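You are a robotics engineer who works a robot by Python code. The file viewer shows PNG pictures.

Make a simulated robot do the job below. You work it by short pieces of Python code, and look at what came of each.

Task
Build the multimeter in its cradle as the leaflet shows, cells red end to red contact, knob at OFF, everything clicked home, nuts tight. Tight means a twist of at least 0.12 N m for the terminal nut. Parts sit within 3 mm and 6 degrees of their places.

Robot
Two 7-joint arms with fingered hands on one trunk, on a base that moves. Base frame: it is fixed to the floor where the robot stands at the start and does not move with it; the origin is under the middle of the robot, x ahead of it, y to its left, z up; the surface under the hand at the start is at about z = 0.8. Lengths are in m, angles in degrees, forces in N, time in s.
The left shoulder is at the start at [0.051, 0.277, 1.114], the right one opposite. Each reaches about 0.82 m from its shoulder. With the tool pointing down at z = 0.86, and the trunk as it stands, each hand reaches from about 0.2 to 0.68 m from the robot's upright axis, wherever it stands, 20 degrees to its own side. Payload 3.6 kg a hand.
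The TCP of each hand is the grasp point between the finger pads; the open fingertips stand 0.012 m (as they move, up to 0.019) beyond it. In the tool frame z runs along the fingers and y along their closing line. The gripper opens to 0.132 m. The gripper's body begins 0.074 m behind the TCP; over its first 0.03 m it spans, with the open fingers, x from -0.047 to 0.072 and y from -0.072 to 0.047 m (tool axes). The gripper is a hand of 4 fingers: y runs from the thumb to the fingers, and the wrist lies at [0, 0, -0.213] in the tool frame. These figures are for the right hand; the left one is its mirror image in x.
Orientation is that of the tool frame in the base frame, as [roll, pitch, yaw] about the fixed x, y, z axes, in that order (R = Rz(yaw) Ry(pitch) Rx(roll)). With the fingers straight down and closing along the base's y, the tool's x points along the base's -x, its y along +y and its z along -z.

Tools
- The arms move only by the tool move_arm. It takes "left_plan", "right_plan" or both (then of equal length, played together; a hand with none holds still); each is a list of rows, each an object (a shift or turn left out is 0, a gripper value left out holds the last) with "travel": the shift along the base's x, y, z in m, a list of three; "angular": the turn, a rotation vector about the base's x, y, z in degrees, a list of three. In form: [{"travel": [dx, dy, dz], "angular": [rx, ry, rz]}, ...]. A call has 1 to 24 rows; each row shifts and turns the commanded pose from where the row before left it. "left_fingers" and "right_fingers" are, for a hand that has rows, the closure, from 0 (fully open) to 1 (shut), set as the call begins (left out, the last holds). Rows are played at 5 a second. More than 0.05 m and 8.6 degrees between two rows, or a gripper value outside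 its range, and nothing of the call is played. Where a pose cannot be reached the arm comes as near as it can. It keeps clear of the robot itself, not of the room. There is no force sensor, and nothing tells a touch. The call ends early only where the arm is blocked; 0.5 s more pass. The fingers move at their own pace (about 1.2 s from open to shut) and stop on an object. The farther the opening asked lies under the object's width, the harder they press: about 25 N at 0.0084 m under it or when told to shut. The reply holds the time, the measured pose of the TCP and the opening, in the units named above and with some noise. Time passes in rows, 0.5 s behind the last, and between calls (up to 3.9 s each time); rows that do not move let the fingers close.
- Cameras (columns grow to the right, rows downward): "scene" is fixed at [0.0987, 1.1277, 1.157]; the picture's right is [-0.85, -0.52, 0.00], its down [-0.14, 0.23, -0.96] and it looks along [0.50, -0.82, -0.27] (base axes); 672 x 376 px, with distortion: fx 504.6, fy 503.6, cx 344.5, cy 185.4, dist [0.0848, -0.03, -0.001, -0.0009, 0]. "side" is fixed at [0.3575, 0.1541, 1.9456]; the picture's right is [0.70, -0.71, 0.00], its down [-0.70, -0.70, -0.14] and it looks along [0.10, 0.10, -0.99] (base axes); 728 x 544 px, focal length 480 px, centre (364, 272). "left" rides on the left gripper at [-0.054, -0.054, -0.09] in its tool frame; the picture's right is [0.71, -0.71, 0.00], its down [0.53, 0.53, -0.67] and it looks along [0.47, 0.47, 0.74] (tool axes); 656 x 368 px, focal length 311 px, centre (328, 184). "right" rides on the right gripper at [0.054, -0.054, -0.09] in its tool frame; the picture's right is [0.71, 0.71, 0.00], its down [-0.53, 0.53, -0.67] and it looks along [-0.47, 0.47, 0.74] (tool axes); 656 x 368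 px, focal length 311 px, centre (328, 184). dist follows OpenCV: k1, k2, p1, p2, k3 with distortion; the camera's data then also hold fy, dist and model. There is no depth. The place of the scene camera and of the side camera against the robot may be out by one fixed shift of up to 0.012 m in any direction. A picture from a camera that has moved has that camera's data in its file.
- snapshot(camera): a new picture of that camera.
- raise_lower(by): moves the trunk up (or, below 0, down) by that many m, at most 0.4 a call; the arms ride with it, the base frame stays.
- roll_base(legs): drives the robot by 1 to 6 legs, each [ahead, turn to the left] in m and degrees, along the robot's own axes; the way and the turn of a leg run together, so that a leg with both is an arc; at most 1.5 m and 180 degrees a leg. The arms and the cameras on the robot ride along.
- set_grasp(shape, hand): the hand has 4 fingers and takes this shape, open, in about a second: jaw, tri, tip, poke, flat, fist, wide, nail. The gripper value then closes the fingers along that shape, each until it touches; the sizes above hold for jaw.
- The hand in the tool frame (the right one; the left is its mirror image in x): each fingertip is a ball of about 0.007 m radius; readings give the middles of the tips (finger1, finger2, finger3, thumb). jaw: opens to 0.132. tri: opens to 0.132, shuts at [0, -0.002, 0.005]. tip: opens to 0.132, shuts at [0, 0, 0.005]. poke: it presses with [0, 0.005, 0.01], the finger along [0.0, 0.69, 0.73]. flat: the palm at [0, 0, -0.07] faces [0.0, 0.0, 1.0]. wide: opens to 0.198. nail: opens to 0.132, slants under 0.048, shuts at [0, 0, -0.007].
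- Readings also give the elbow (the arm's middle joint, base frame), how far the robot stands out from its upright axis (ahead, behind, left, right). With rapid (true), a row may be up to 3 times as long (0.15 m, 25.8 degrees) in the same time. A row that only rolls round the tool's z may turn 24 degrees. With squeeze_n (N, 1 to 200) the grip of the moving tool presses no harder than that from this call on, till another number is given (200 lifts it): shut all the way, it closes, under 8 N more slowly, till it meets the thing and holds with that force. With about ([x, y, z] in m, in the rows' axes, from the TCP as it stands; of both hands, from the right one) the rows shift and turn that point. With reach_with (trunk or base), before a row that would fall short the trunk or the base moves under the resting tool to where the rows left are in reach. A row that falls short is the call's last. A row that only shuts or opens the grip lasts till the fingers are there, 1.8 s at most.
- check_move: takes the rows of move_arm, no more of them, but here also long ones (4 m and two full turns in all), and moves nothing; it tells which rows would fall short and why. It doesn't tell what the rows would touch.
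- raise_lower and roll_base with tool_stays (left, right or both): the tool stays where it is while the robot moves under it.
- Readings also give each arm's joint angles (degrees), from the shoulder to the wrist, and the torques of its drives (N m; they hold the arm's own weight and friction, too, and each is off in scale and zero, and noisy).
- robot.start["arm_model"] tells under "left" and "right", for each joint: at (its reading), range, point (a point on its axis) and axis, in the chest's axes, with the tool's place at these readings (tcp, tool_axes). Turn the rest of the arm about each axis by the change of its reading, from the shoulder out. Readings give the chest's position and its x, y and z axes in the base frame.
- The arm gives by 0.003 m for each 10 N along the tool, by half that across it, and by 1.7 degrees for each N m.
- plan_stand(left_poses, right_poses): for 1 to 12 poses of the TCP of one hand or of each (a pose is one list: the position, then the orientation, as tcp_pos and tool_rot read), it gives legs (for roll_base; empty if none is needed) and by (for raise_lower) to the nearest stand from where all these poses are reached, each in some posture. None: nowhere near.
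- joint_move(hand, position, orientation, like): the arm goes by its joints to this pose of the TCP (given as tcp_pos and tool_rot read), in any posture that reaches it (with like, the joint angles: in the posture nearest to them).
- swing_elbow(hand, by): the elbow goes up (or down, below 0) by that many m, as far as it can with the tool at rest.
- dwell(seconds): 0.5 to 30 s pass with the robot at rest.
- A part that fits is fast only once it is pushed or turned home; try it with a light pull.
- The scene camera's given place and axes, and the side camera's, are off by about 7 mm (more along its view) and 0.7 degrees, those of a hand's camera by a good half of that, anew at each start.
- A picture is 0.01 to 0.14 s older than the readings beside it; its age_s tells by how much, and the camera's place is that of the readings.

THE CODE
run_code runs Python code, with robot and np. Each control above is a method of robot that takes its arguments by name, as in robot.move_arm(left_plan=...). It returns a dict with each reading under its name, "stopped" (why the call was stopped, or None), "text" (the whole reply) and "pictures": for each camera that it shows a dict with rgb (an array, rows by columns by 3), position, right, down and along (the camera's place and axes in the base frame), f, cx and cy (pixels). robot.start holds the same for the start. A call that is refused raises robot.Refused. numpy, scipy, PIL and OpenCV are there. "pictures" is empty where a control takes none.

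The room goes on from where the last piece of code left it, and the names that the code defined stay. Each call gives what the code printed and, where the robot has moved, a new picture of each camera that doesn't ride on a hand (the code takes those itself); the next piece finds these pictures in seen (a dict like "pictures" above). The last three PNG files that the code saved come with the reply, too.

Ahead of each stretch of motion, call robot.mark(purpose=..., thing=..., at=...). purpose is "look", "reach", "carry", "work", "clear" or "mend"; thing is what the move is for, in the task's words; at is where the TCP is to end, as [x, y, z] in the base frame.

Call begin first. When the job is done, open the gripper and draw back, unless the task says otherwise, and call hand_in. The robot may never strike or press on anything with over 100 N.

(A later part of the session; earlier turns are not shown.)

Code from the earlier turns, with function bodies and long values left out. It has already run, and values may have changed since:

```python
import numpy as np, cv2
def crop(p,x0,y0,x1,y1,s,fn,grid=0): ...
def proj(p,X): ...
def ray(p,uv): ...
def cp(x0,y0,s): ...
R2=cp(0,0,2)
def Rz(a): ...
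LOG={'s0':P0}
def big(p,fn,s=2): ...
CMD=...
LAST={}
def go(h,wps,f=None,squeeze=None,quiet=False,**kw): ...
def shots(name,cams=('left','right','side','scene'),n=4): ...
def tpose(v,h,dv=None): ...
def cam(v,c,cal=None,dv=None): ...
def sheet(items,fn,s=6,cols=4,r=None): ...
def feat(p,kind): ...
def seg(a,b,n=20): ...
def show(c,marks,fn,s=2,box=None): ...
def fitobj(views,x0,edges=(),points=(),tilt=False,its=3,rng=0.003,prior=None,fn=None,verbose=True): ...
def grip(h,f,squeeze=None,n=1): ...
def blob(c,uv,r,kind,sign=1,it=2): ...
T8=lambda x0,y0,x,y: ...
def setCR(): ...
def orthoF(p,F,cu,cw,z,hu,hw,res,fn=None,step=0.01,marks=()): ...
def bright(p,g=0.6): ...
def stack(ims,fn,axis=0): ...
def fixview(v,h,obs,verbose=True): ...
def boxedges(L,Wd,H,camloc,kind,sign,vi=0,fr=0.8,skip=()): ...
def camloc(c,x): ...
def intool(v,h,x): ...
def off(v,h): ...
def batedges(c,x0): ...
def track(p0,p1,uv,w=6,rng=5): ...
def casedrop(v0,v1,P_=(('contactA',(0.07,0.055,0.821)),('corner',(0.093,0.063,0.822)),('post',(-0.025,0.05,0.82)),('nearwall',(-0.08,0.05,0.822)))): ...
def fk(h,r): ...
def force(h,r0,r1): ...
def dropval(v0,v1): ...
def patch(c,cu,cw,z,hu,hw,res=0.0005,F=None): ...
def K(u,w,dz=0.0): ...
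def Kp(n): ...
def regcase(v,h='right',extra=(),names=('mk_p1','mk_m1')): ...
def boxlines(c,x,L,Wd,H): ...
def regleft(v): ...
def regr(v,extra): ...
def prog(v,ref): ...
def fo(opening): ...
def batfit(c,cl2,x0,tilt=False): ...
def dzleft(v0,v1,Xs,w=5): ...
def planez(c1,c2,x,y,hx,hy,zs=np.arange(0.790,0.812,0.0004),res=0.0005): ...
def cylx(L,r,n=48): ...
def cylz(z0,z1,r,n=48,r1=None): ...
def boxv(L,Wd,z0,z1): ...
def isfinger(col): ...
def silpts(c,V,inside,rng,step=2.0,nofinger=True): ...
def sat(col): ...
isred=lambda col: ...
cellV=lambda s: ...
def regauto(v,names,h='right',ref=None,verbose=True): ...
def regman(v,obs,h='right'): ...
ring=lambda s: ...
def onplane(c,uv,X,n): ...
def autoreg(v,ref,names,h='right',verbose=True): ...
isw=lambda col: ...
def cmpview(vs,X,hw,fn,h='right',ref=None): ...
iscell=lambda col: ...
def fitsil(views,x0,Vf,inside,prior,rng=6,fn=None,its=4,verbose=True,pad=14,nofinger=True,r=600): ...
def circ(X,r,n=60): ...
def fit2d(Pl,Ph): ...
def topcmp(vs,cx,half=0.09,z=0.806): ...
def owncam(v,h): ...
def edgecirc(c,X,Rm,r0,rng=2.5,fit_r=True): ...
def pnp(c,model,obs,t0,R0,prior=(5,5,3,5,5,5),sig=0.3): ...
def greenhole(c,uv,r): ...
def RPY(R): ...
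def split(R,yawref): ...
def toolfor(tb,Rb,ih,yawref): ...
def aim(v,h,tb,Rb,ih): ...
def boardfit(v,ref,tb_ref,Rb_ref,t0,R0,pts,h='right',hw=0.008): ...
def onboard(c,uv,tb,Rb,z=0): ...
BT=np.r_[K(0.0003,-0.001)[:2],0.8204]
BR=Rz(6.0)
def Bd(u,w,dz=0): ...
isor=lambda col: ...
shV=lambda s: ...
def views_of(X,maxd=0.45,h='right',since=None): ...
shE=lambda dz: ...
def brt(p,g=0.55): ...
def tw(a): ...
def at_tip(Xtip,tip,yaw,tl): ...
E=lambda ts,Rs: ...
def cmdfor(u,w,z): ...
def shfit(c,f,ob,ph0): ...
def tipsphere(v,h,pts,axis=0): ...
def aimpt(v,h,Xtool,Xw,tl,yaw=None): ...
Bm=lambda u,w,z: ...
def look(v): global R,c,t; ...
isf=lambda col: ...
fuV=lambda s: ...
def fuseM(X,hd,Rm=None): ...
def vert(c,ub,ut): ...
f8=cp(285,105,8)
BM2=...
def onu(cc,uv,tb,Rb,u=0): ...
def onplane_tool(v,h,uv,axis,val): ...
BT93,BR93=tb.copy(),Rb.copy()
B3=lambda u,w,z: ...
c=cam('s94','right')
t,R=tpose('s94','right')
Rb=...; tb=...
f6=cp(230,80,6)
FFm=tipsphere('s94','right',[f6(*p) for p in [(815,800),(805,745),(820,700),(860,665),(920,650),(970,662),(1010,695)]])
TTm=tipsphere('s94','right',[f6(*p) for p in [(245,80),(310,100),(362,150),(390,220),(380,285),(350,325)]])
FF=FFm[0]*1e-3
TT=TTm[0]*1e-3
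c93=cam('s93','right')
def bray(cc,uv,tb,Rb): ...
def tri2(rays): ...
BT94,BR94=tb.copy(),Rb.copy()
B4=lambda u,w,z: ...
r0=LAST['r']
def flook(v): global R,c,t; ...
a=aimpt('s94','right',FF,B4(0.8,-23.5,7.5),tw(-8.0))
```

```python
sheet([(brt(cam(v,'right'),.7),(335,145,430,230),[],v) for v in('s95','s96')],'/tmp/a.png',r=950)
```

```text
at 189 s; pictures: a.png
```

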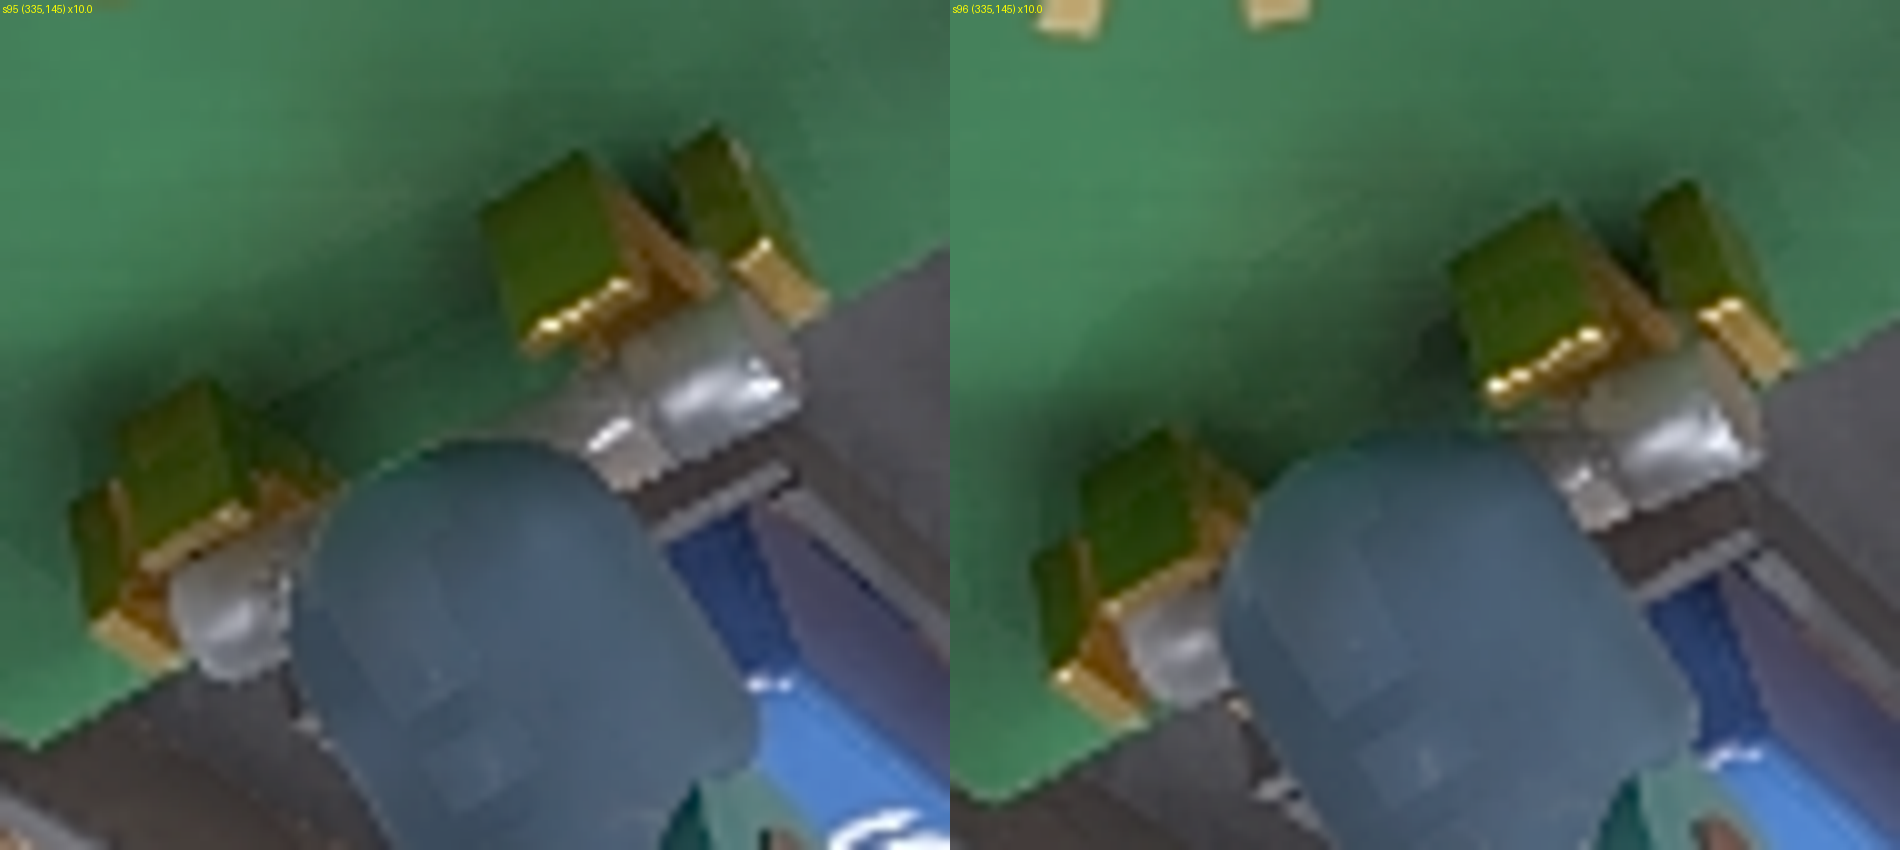

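```python
a=aimpt('s94','right',FF,B4(1.0,-26.0,6.0),tw(-7.2),yaw=98.3); b=aimpt('s94','right',FF,B4(1.2,-26.0,2.5),tw(-6.3),yaw=98.3)
go('right',[a,b],v=0.0025); print(force('right',r0,LAST['r']))
flook('s97'); print(LAST['r']['right_fingertips'])
sheet([(brt(cam(v,'right'),.7),(335,150,430,235),[],v) for v in('s96','s97')],'/tmp/b.png',r=950)
```

```text
t 190.3 right cmd [0.4335 0.1981 0.8271] 98.3 read-cmd mm [-2.5 -0.8  9.9] rot [173.2, 0.1, 98.6] open 0.0454 q [70.9, 33.6, -79.7, 118.3, 65.2, -87.7, 106.3]
(np.float64(22.2), array([-3. , -1.2, 24.4]), array([-5.65,  0.44, -7.48, -2.65, -0.33,  0.77,  0.2 ]), array([ 0.31,  0.01,  0.29,  0.08, -0.02, -0.01,  0.  ]))
off [-0.0041 -0.0015  0.0099] far [ -0.2 -25.2  13.1] thumb [-65.  -29.2   5.4]
[[0.0952, -0.0004, -0.0079], [0.0003, 0.0269, 0.0039], [-0.0943, 0.0002, -0.007], [0.0, -0.0288, 0.0051]]
at 190 s; pictures: scene, side, a.png, b.png
```

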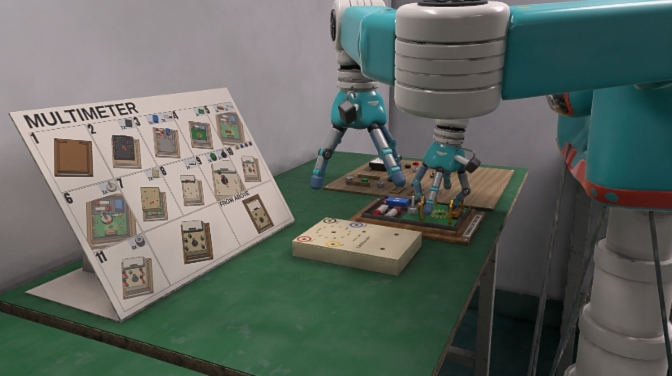

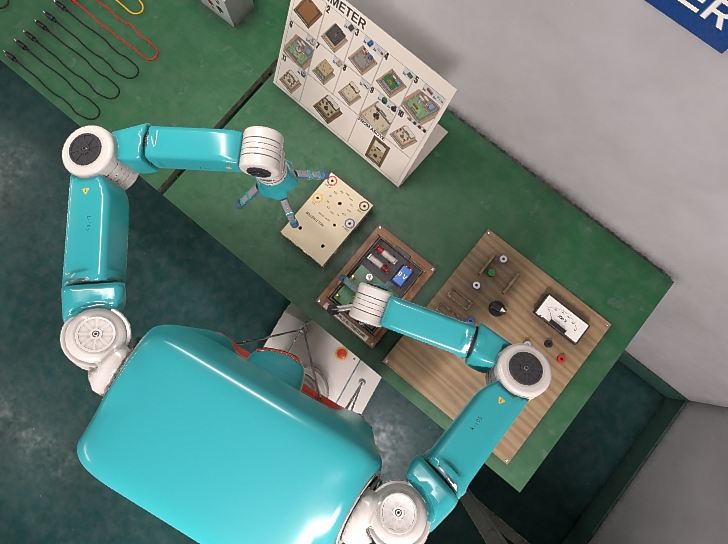

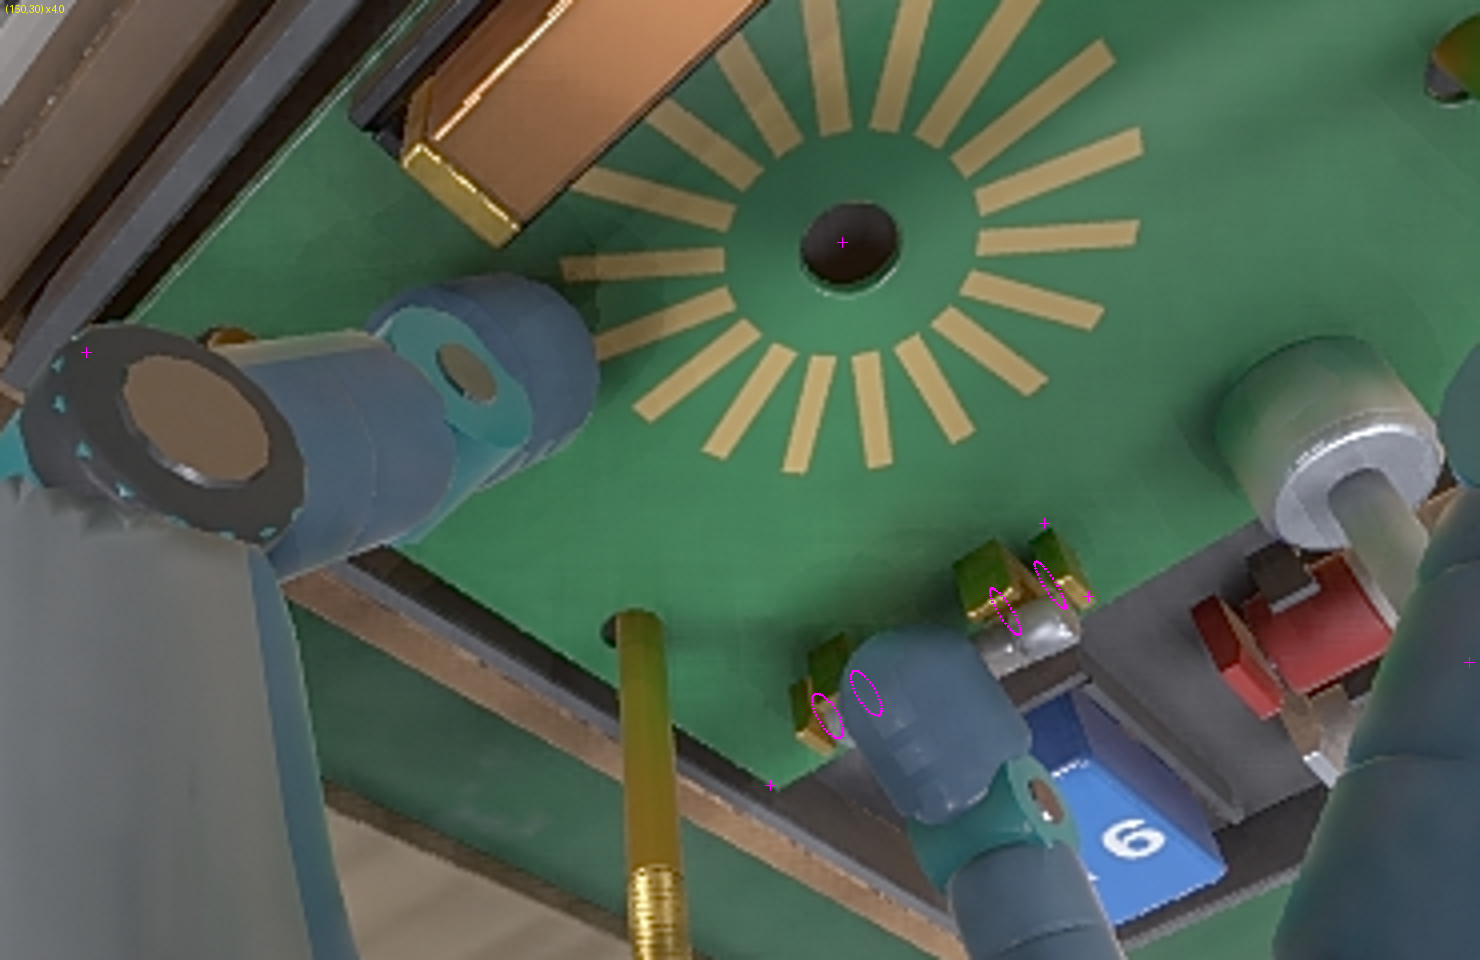

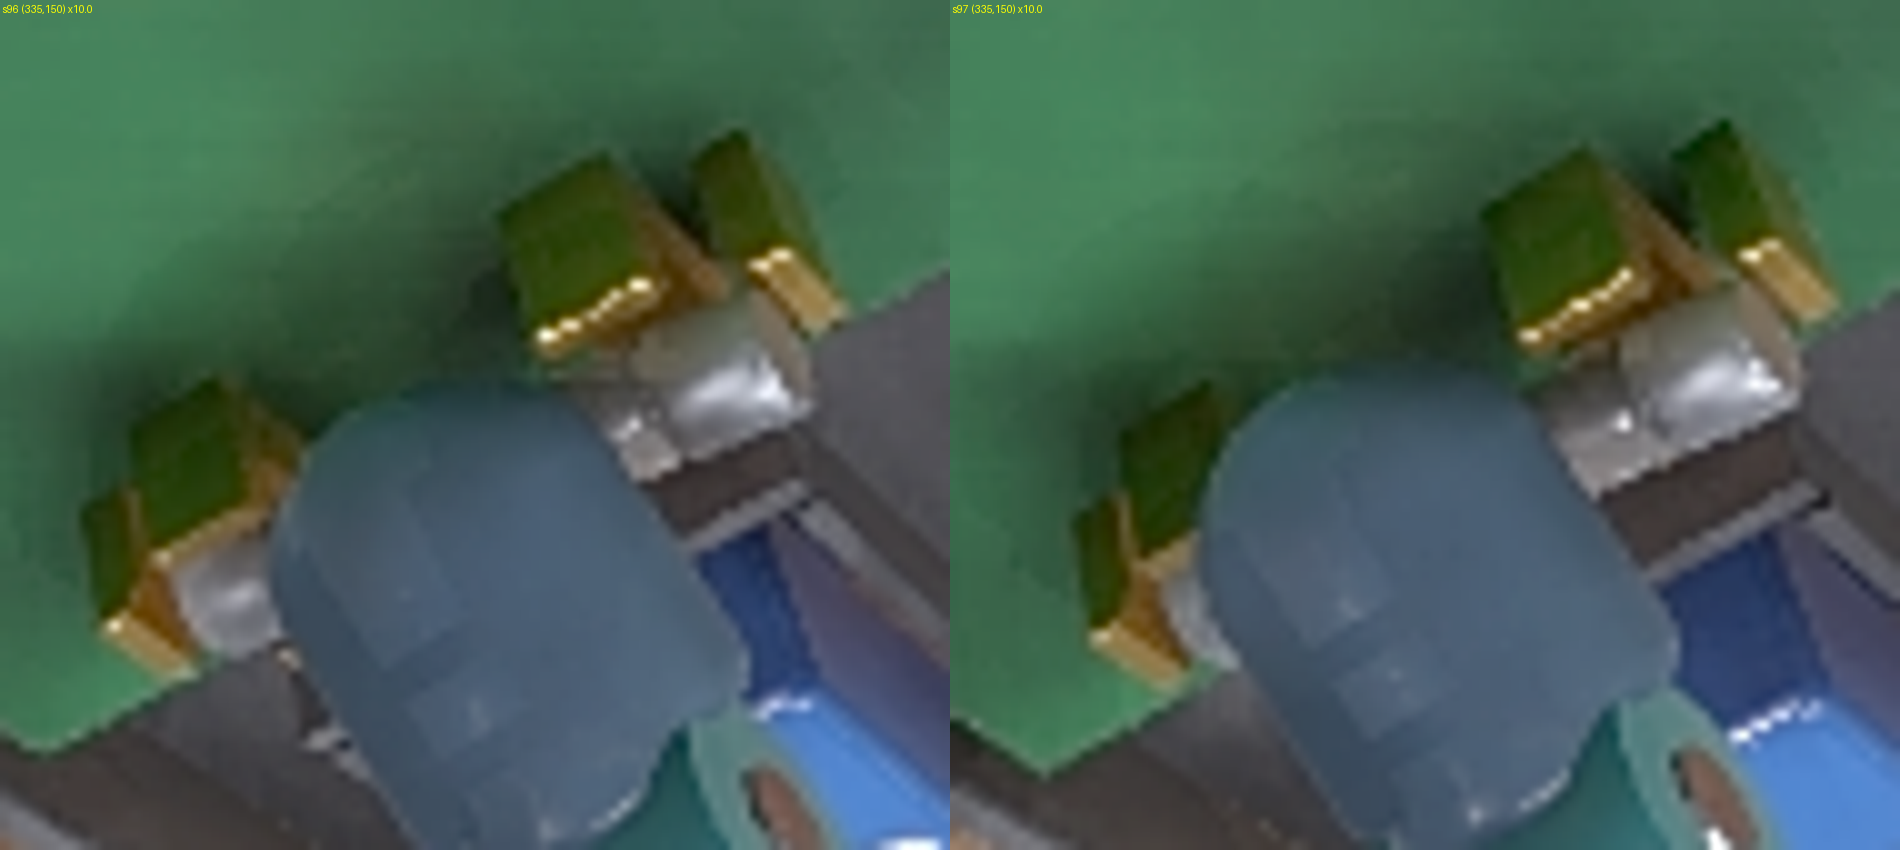

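```python
a=aimpt('s94','right',FF,B4(0,-24,30),tw(-8),yaw=99)
pl=B4(-8,-12,50)-np.array([-0.001,-0.002,0])
robot.mark(purpose='look',thing='fuse',at=pl.tolist())
go('right',[a],v=0.008); shots('s98',cams=('right',))
go('right',[(np.r_[a[0][:2],pl[2]+0.003],97,tw(-4)),(pl,52)],v=0.02,blend=0.008)
shots('s99'); big(LOG['s99']['right'],'/tmp/a.png')
sheet([(brt(cam(v,'right'),.7),(325,125,425,215),[],v) for v in('s94','s98')],'/tmp/b.png',r=950)
```

```text
t 191.8 right cmd [0.4321 0.1996 0.8536] 99.0 read-cmd mm [ 0.  -2.8 -0.3] rot [172.0, 0.3, 98.7] open 0.048 q [73.4, 34.0, -79.2, 120.2, 66.7, -89.1, 108.1]
t 193.6 right cmd [0.4541 0.2161 0.8703] 52.0 read-cmd mm [-0.1 -1.9 -0.5] rot [-179.9, 0.2, 52.1] open 0.0471 q [71.0, 32.2, -70.6, 109.7, 75.4, -92.0, 143.2]
at 194 s; pictures: scene, side, a.png, b.png
```

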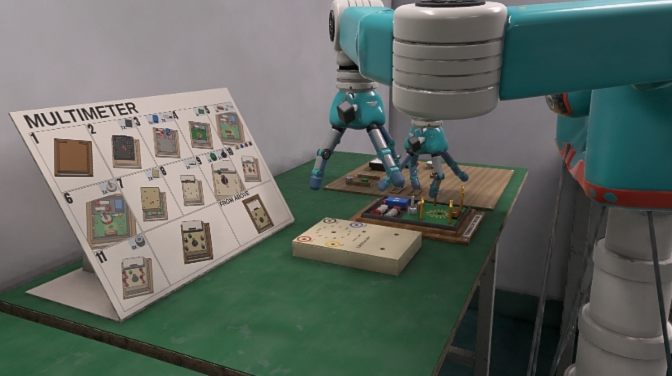

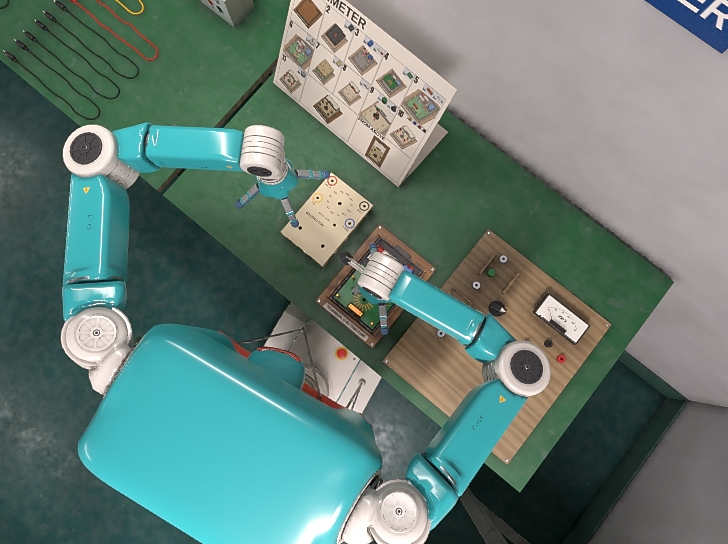

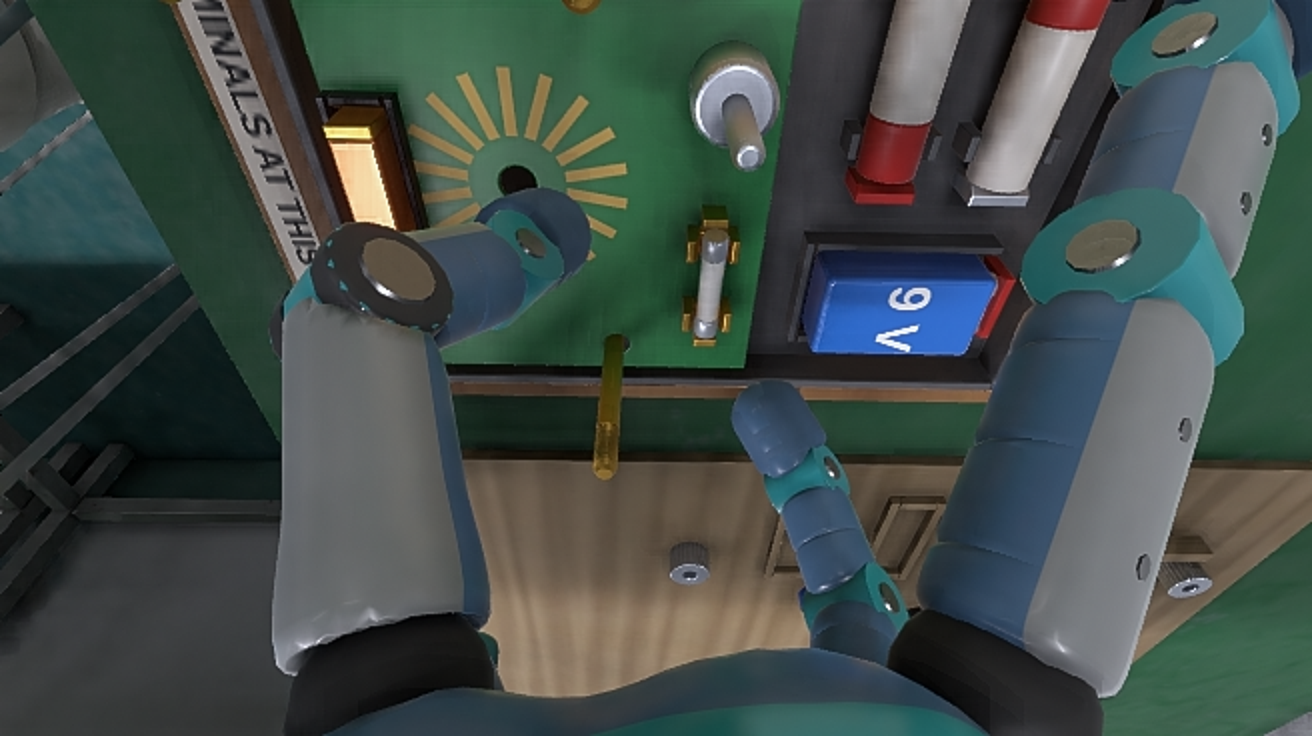

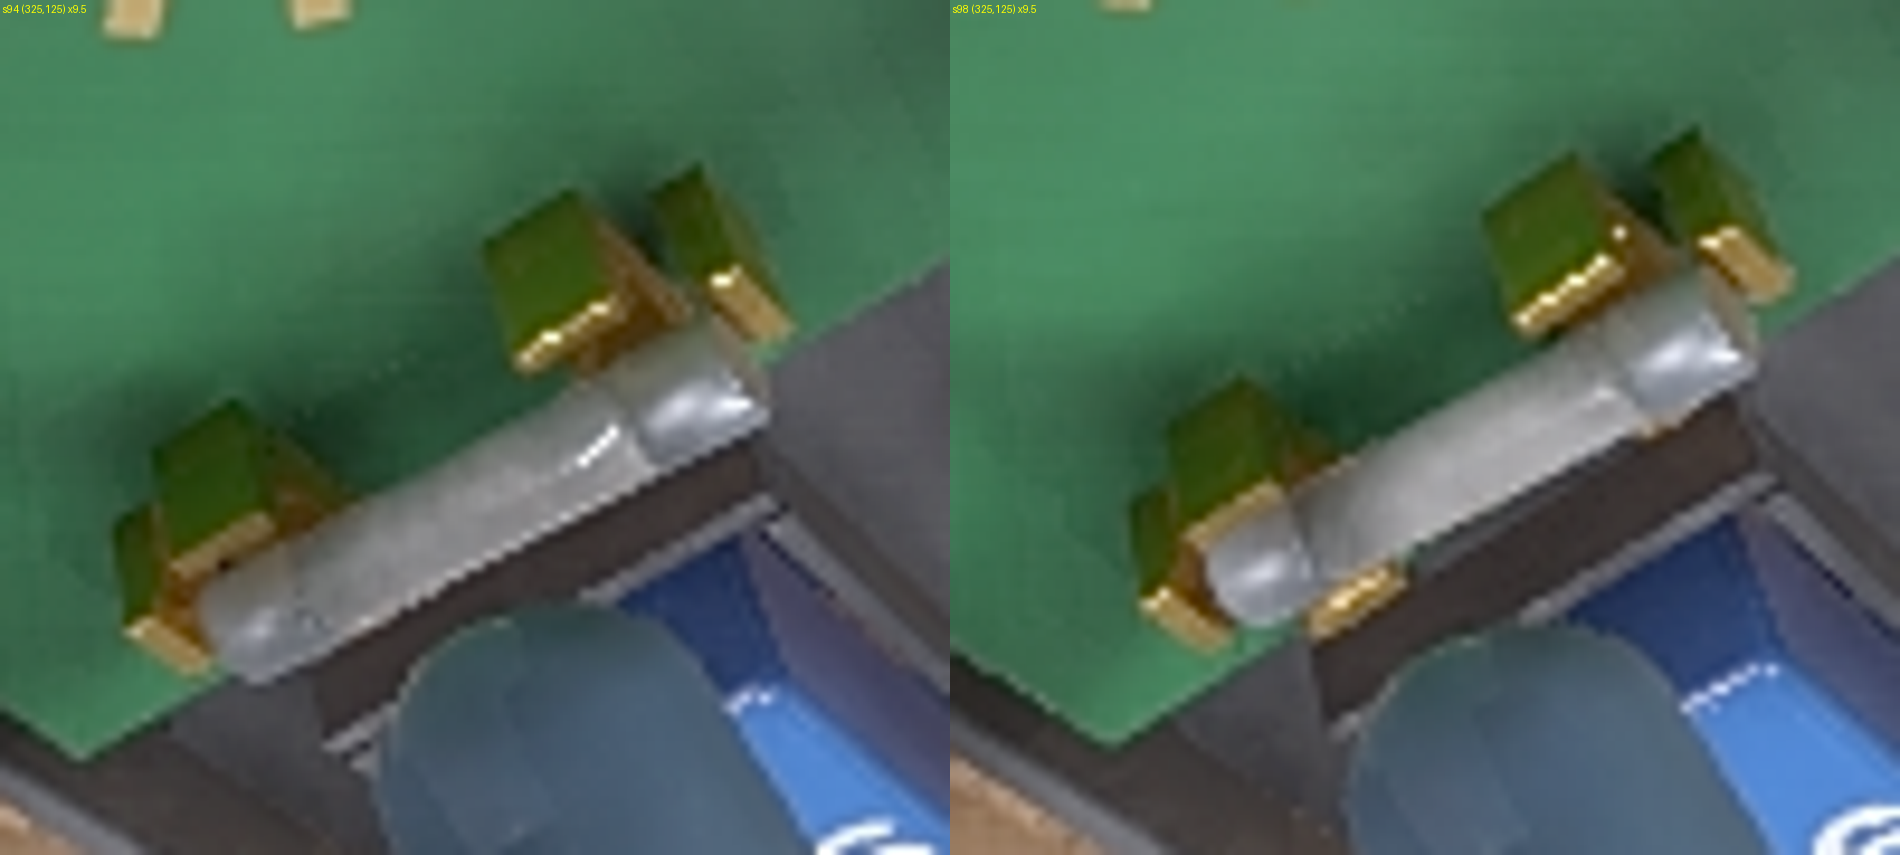

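```python
c99=cam('s99','right'); c98=cam('s98','right')
crop(brt(c99,.7),325,95,385,190,11,'/tmp/a.png',10)
crop(brt(c98,.7),325,125,425,215,11,'/tmp/b.png',10)
```

```text
at 194 s; pictures: a.png, b.png
```

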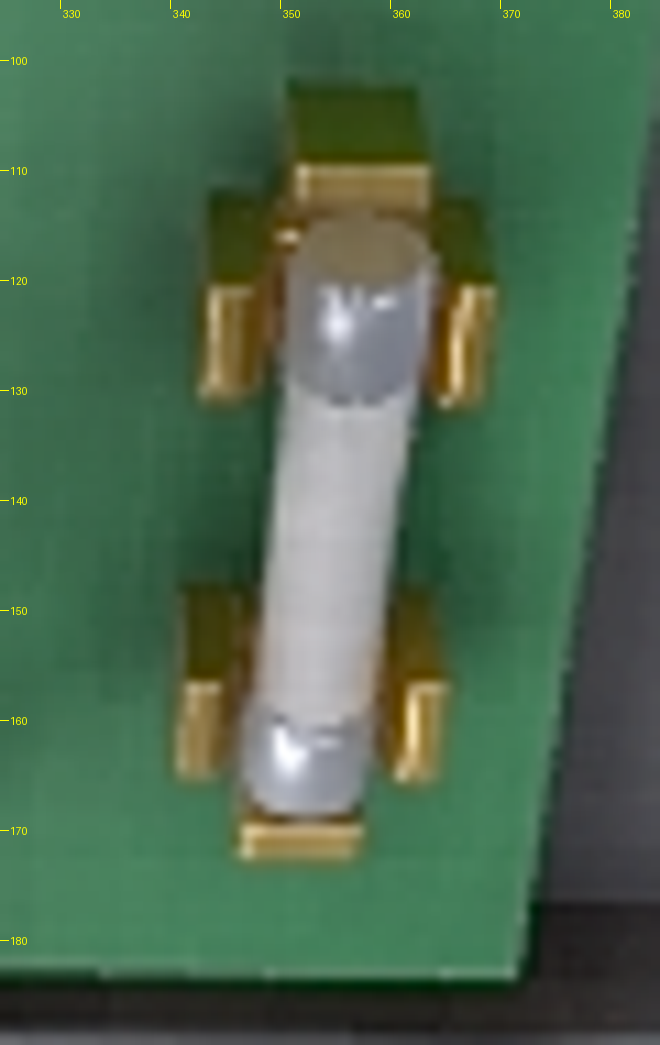

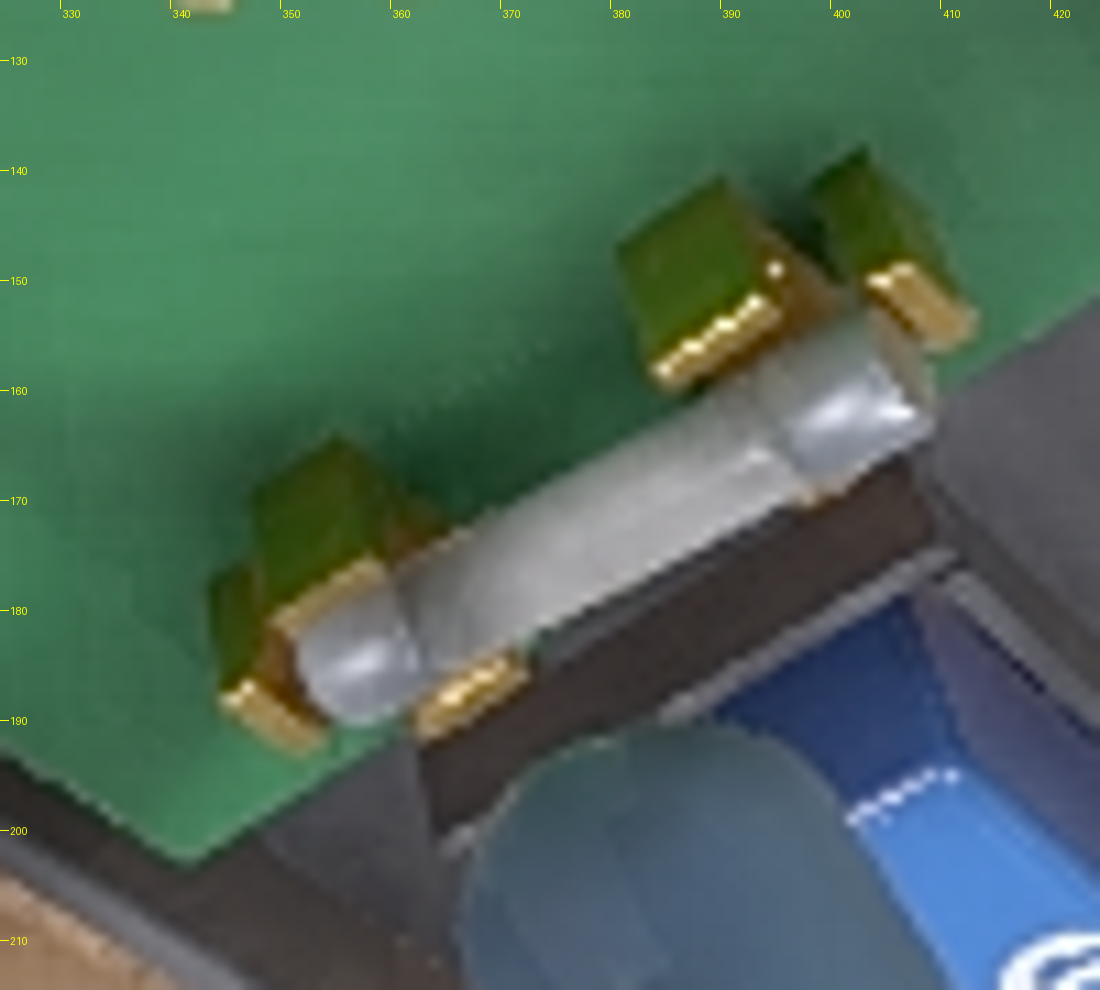

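```python
h9=cp(325,95,11); h8=cp(325,125,11)
CM={'cfr':[.0133,-.0584,0],'c':[-.0478,0,0],'pot':[.001,.024,.0375],'sb1':[-.003,-.0045,0],'st1':[-.003,-.0045,.008],'st2':[.003,-.0045,.008],'rs1':[-.003,-.0435,.008],'rs2':[.003,-.0435,.008],'jb':[-.006,-.010,0],'jb2':[-.006,-.032,0]}
t9,R9=pnp(c99,CM,{'cfr':h9(520,978),'pot':R2(750,157),'sb1':h9(287,80),'st1':h9(297,164),'st2':h9(433,164),'rs1':h9(237,860),'rs2':h9(360,860),'jb':h9(205,190),'jb2':h9(178,583)},BT,BR,prior=(3,3,2,.2,.2,2))
t8,R8=pnp(c98,CM,{'cfr':h8(188,866),'sb1':h8(865,143),'st1':h8(908,260),'st2':h8(980,325),'rs1':h8(220,700),'rs2':h8(300,757),'jb':h8(725,175),'jb2':h8(340,435)},BT,BR,prior=(3,3,2,.2,.2,2))
print('+end',np.round(tri2([bray(c99,h9(362,250),t9,R9),bray(c98,h8(900,365),t8,R8)])*1e3,1))
print('+end on u=0',onu(c98,h8(900,365),t8,R8),'-end',onu(c98,h8(333,675),t8,R8))
def FM(p,q,tb,Rb):
    p=np.array(p)*1e-3;q=np.array(q)*1e-3; d=(p-q)/np.linalg.norm(p-q); e=np.cross([0,0,1],d); e/=np.linalg.norm(e)
    return fuseM(tb+Rb@((p+q)/2),0,Rb@np.c_[d,e,np.cross(d,e)])
pp,qq=(0.3,-7.5,9.8),(0,-39.3,6.3)
sheet([(brt(c99,.7),(310,95,405,190),[proj(c99,m) for m in FM(pp,qq,t9,R9)],''),(brt(c98,.7),(325,125,420,215),[proj(c98,m) for m in FM(pp,qq,t8,R8)],'')],'/tmp/a.png',r=950)
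```

```text
pnp d [1.36 1.77 1.65 0.23 0.26 0.05] sd [0.15 0.38 0.64 0.18 0.19 0.16] res [-1.  -0.1 -0.3 -0.4 -0.2 -0.1 -0.1  0.4  0.2  0.6  0.2  0.  -0.2  0.2  0.6 -0.2  0.8 -0.2]
pnp d [ 0.41  0.54  0.92  0.03 -0.07  0.35] sd [0.47 0.13 0.45 0.18 0.2  0.26] res [-0.3 -0.3 -0.3 -0.2  0.1 -0.2 -0.1  0.3  0.3  0.4 -0.   0.1 -0.1 -0.1  0.4 -0.1]
+end [-0.  -7.4 10.1]
+end on u=0 [ 0.  -7.5 10.2] -end [  0.  -38.9   7.4]
at 194 s; pictures: a.png
```

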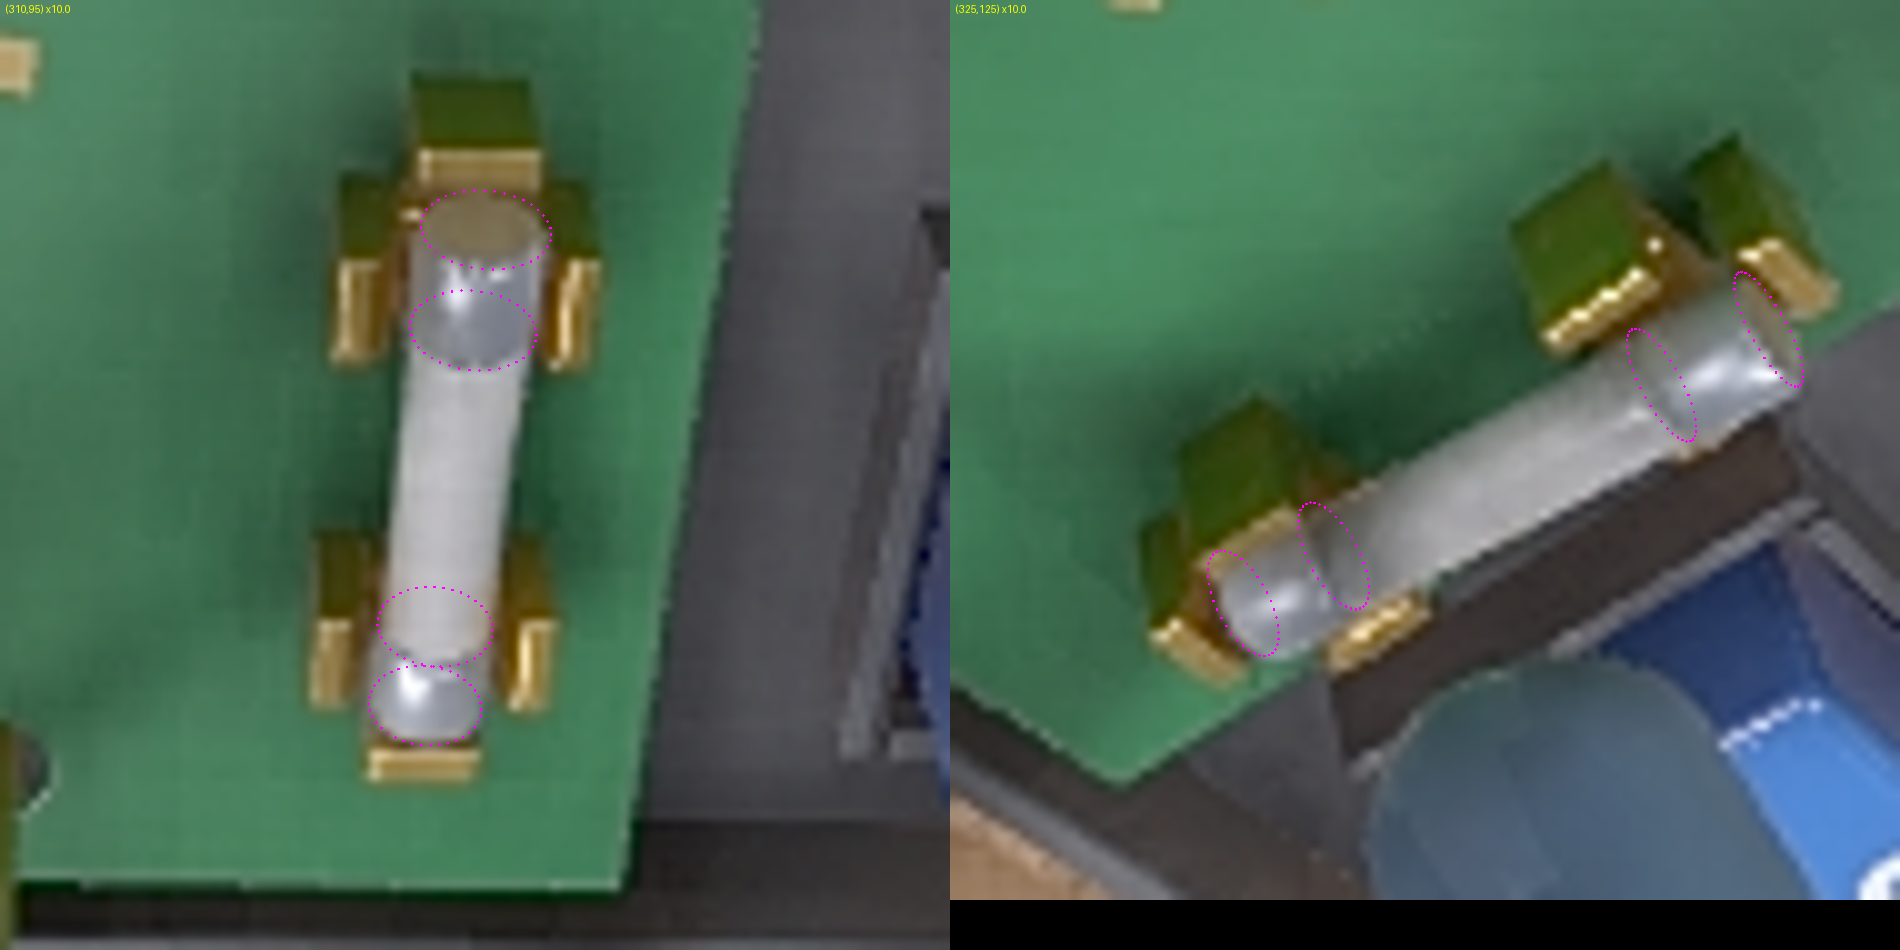

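```python
FF=np.array([0,0.0285,0.0072]); TT=np.array([0,-0.029,0.0072])
a=aimpt('s94','right',FF,B4(2,-16,25),tw(-11.5),yaw=105); p0=CMD['right'][0].copy()
robot.mark(purpose='work',thing='fuse',at=(a[0]-[0,0,0.012]).tolist())
go('right',[(np.r_[a[0][:2],p0[2]-0.002],105,a[2]),a],f=fo(0.040),v=0.014,blend=0.004)
shots('s100',cams=('right','scene')); big(LOG['s100']['right'],'/tmp/a.png')
c=cam('s100','right'); crop(brt(c,.7),230,80,430,250,6,'/tmp/b.png',10)
```

```text
t 195.8 right cmd [0.4376 0.2054 0.8473] 105.0 read-cmd mm [-0.3 -1.7 -0.7] rot [168.6, 2.0, 104.7] open 0.0387 q [74.9, 32.3, -82.7, 119.4, 62.8, -88.2, 104.2]
at 196 s; pictures: scene, side, a.png, b.png
```

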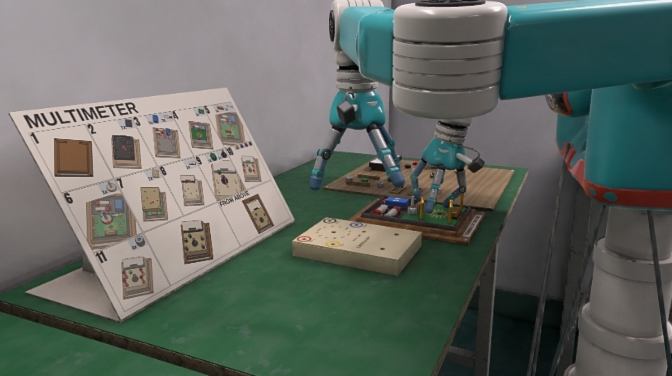

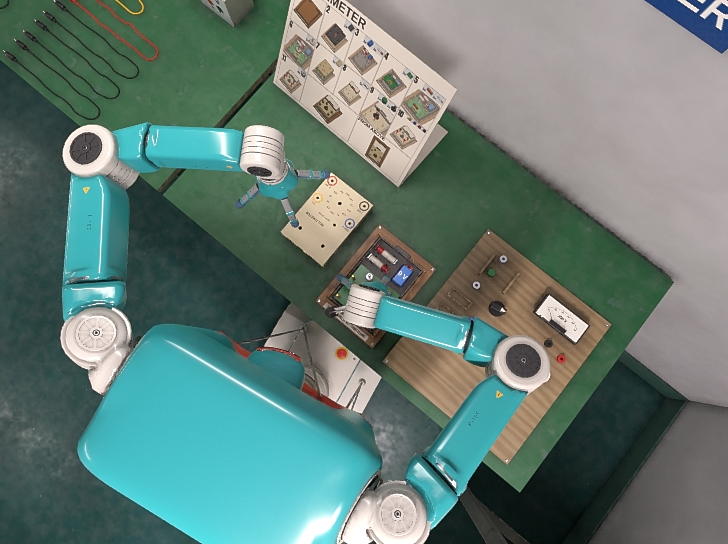

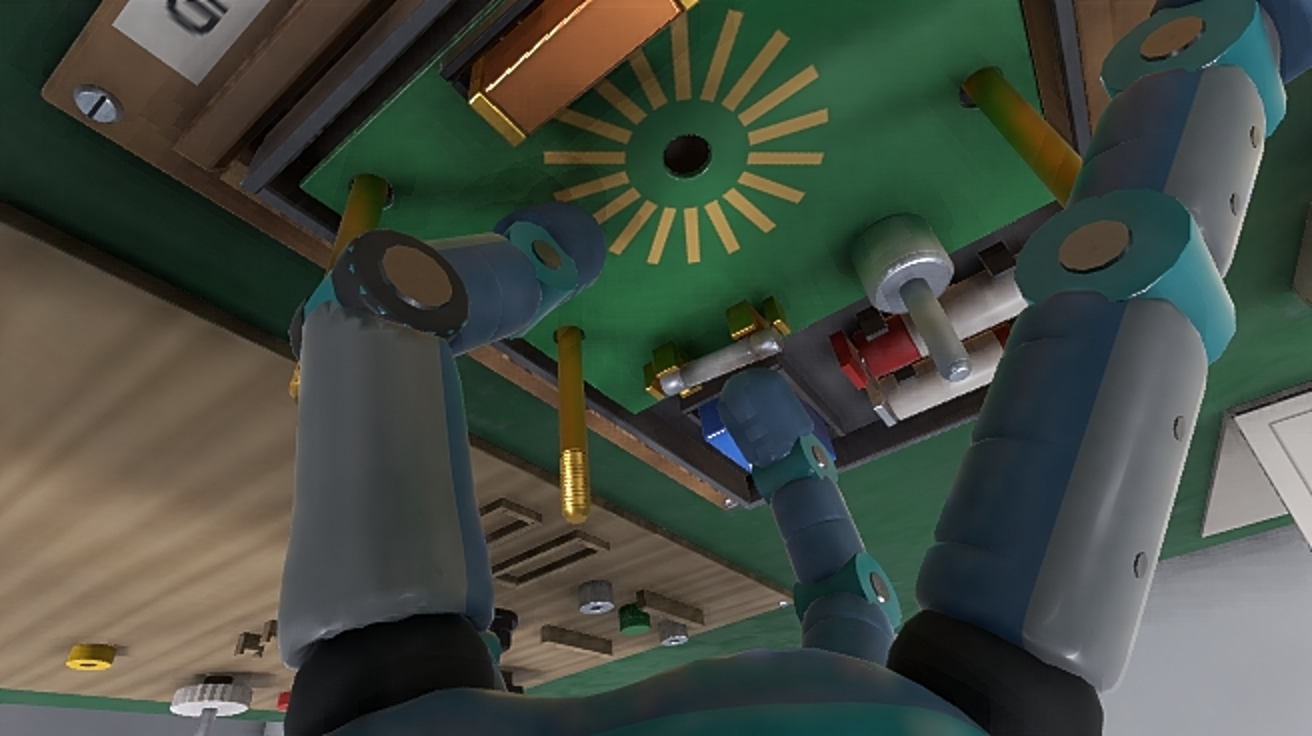

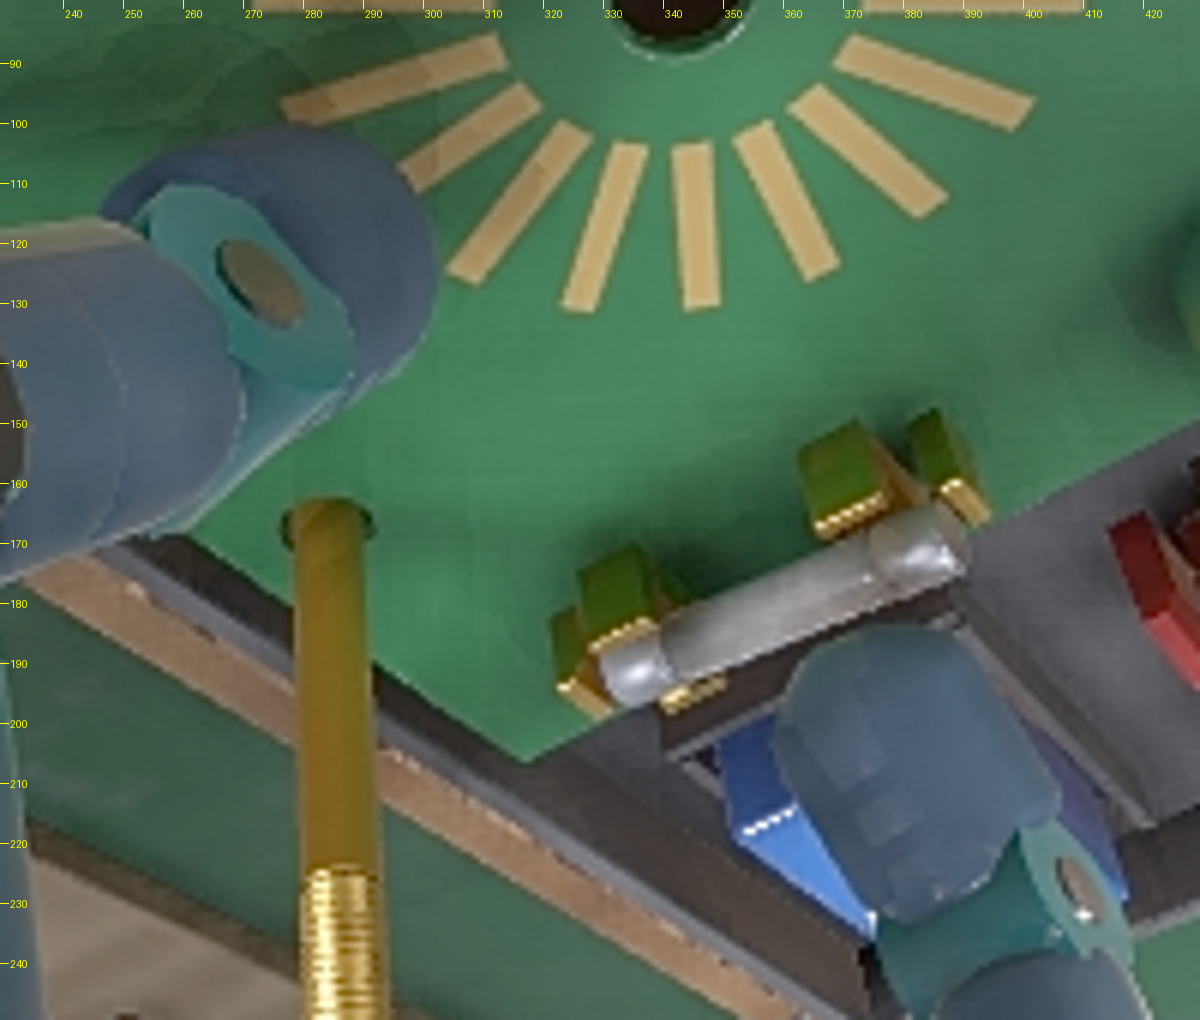

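```python
t,R=tpose('s100','right'); CM['cnr']=[-.0883,-.0584,0]
tb,Rb=pnp(c,CM,{'cnr':R2(300,187),'c':R2(687,156),'pot':R2(960,371),'cfr':f6(528,764),'sb1':f6(935,407),'st2':f6(993,518),'jb':f6(857,418),'jb2':f6(635,540)},BT,BR,prior=(3,3,2,.2,.2,2))
FFm=tipsphere('s100','right',[f6(*p) for p in [(785,775),(773,725),(788,678),(828,640),(885,625),(940,632),(980,665)]]); print(FFm)
FF=FFm[0]*1e-3
print('far',np.round(Rb.T@(t+R@FF-tb)*1e3,1),'thumb',np.round(Rb.T@(t+R@TT-tb)*1e3,1))
BT94,BR94=tb.copy(),Rb.copy()
r0=LAST['r']
wp=[aimpt('s100','right',FF,B4(*q),tw(k)) for q,k in(((1.5,-16,18),-11.5),((2.2,-16,9),-8.5),((2.5,-16,4),-7))]
go('right',wp,v=0.004); print(force('right',r0,LAST['r']))
def flook(v):
    global c,t,R
    shots(v,cams=('right','scene')); autoreg(v,'s100',['cr_nr','colY','nutB','tray_fl'],verbose=False); c=cam(v,'right'); t,R=tpose(v,'right')
    print('off',off(v,'right'),'far',np.round(BR94.T@(t+R@FF-BT94)*1e3,1),'thumb',np.round(BR94.T@(t+R@TT-BT94)*1e3,1))
    show(brt(c,.7),[proj(c,m) for m in fuseM(B4(0,-23.2,6.4),0,BR94@Rz(90))]+[proj(c,BT94+BR94@BM2[n]) for n in BM2],'/tmp/a.png',s=4,box=(150,30,520,270))
    sheet([(brt(c,.7),(315,145,415,235),[],v)],'/tmp/b.png',r=950)
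flook('s101')
```

```text
pnp d [ 1.09  1.14  0.77 -0.21 -0.13  0.24] sd [0.12 0.07 0.14 0.14 0.13 0.12] res [ 0.  -0.  -0.2  0.2 -0.1  0.2 -0.5 -0.2  0.2 -0.3  0.1 -0.4  0.4  0.1  0.1  0.5]
(array([-0. , 29. ,  7.5]), np.float64(8.67))
far [  1.2 -17.2  24. ] thumb [-55.  -26.1  13. ]
t 197.7 right cmd [0.439  0.2067 0.8295] 105.0 read-cmd mm [-2.3 -1.8  8.2] rot [172.8, 1.2, 105.3] open 0.0391 q [73.4, 32.5, -81.8, 116.1, 66.0, -85.8, 100.0]
(np.float64(17.1), array([-4. ,  0.4, 18.5]), array([-3.56,  0.88, -6.79, -2.41, -0.41,  0.19,  0.14]), array([ 0.31,  0.02,  0.29,  0.07, -0.03, -0.01,  0.  ]))
off [-0.0027 -0.0008  0.0077] far [  0.2 -15.   12.2] thumb [-56.6 -24.2   5.3]
at 198 s; pictures: scene, side, a.png, b.png
```

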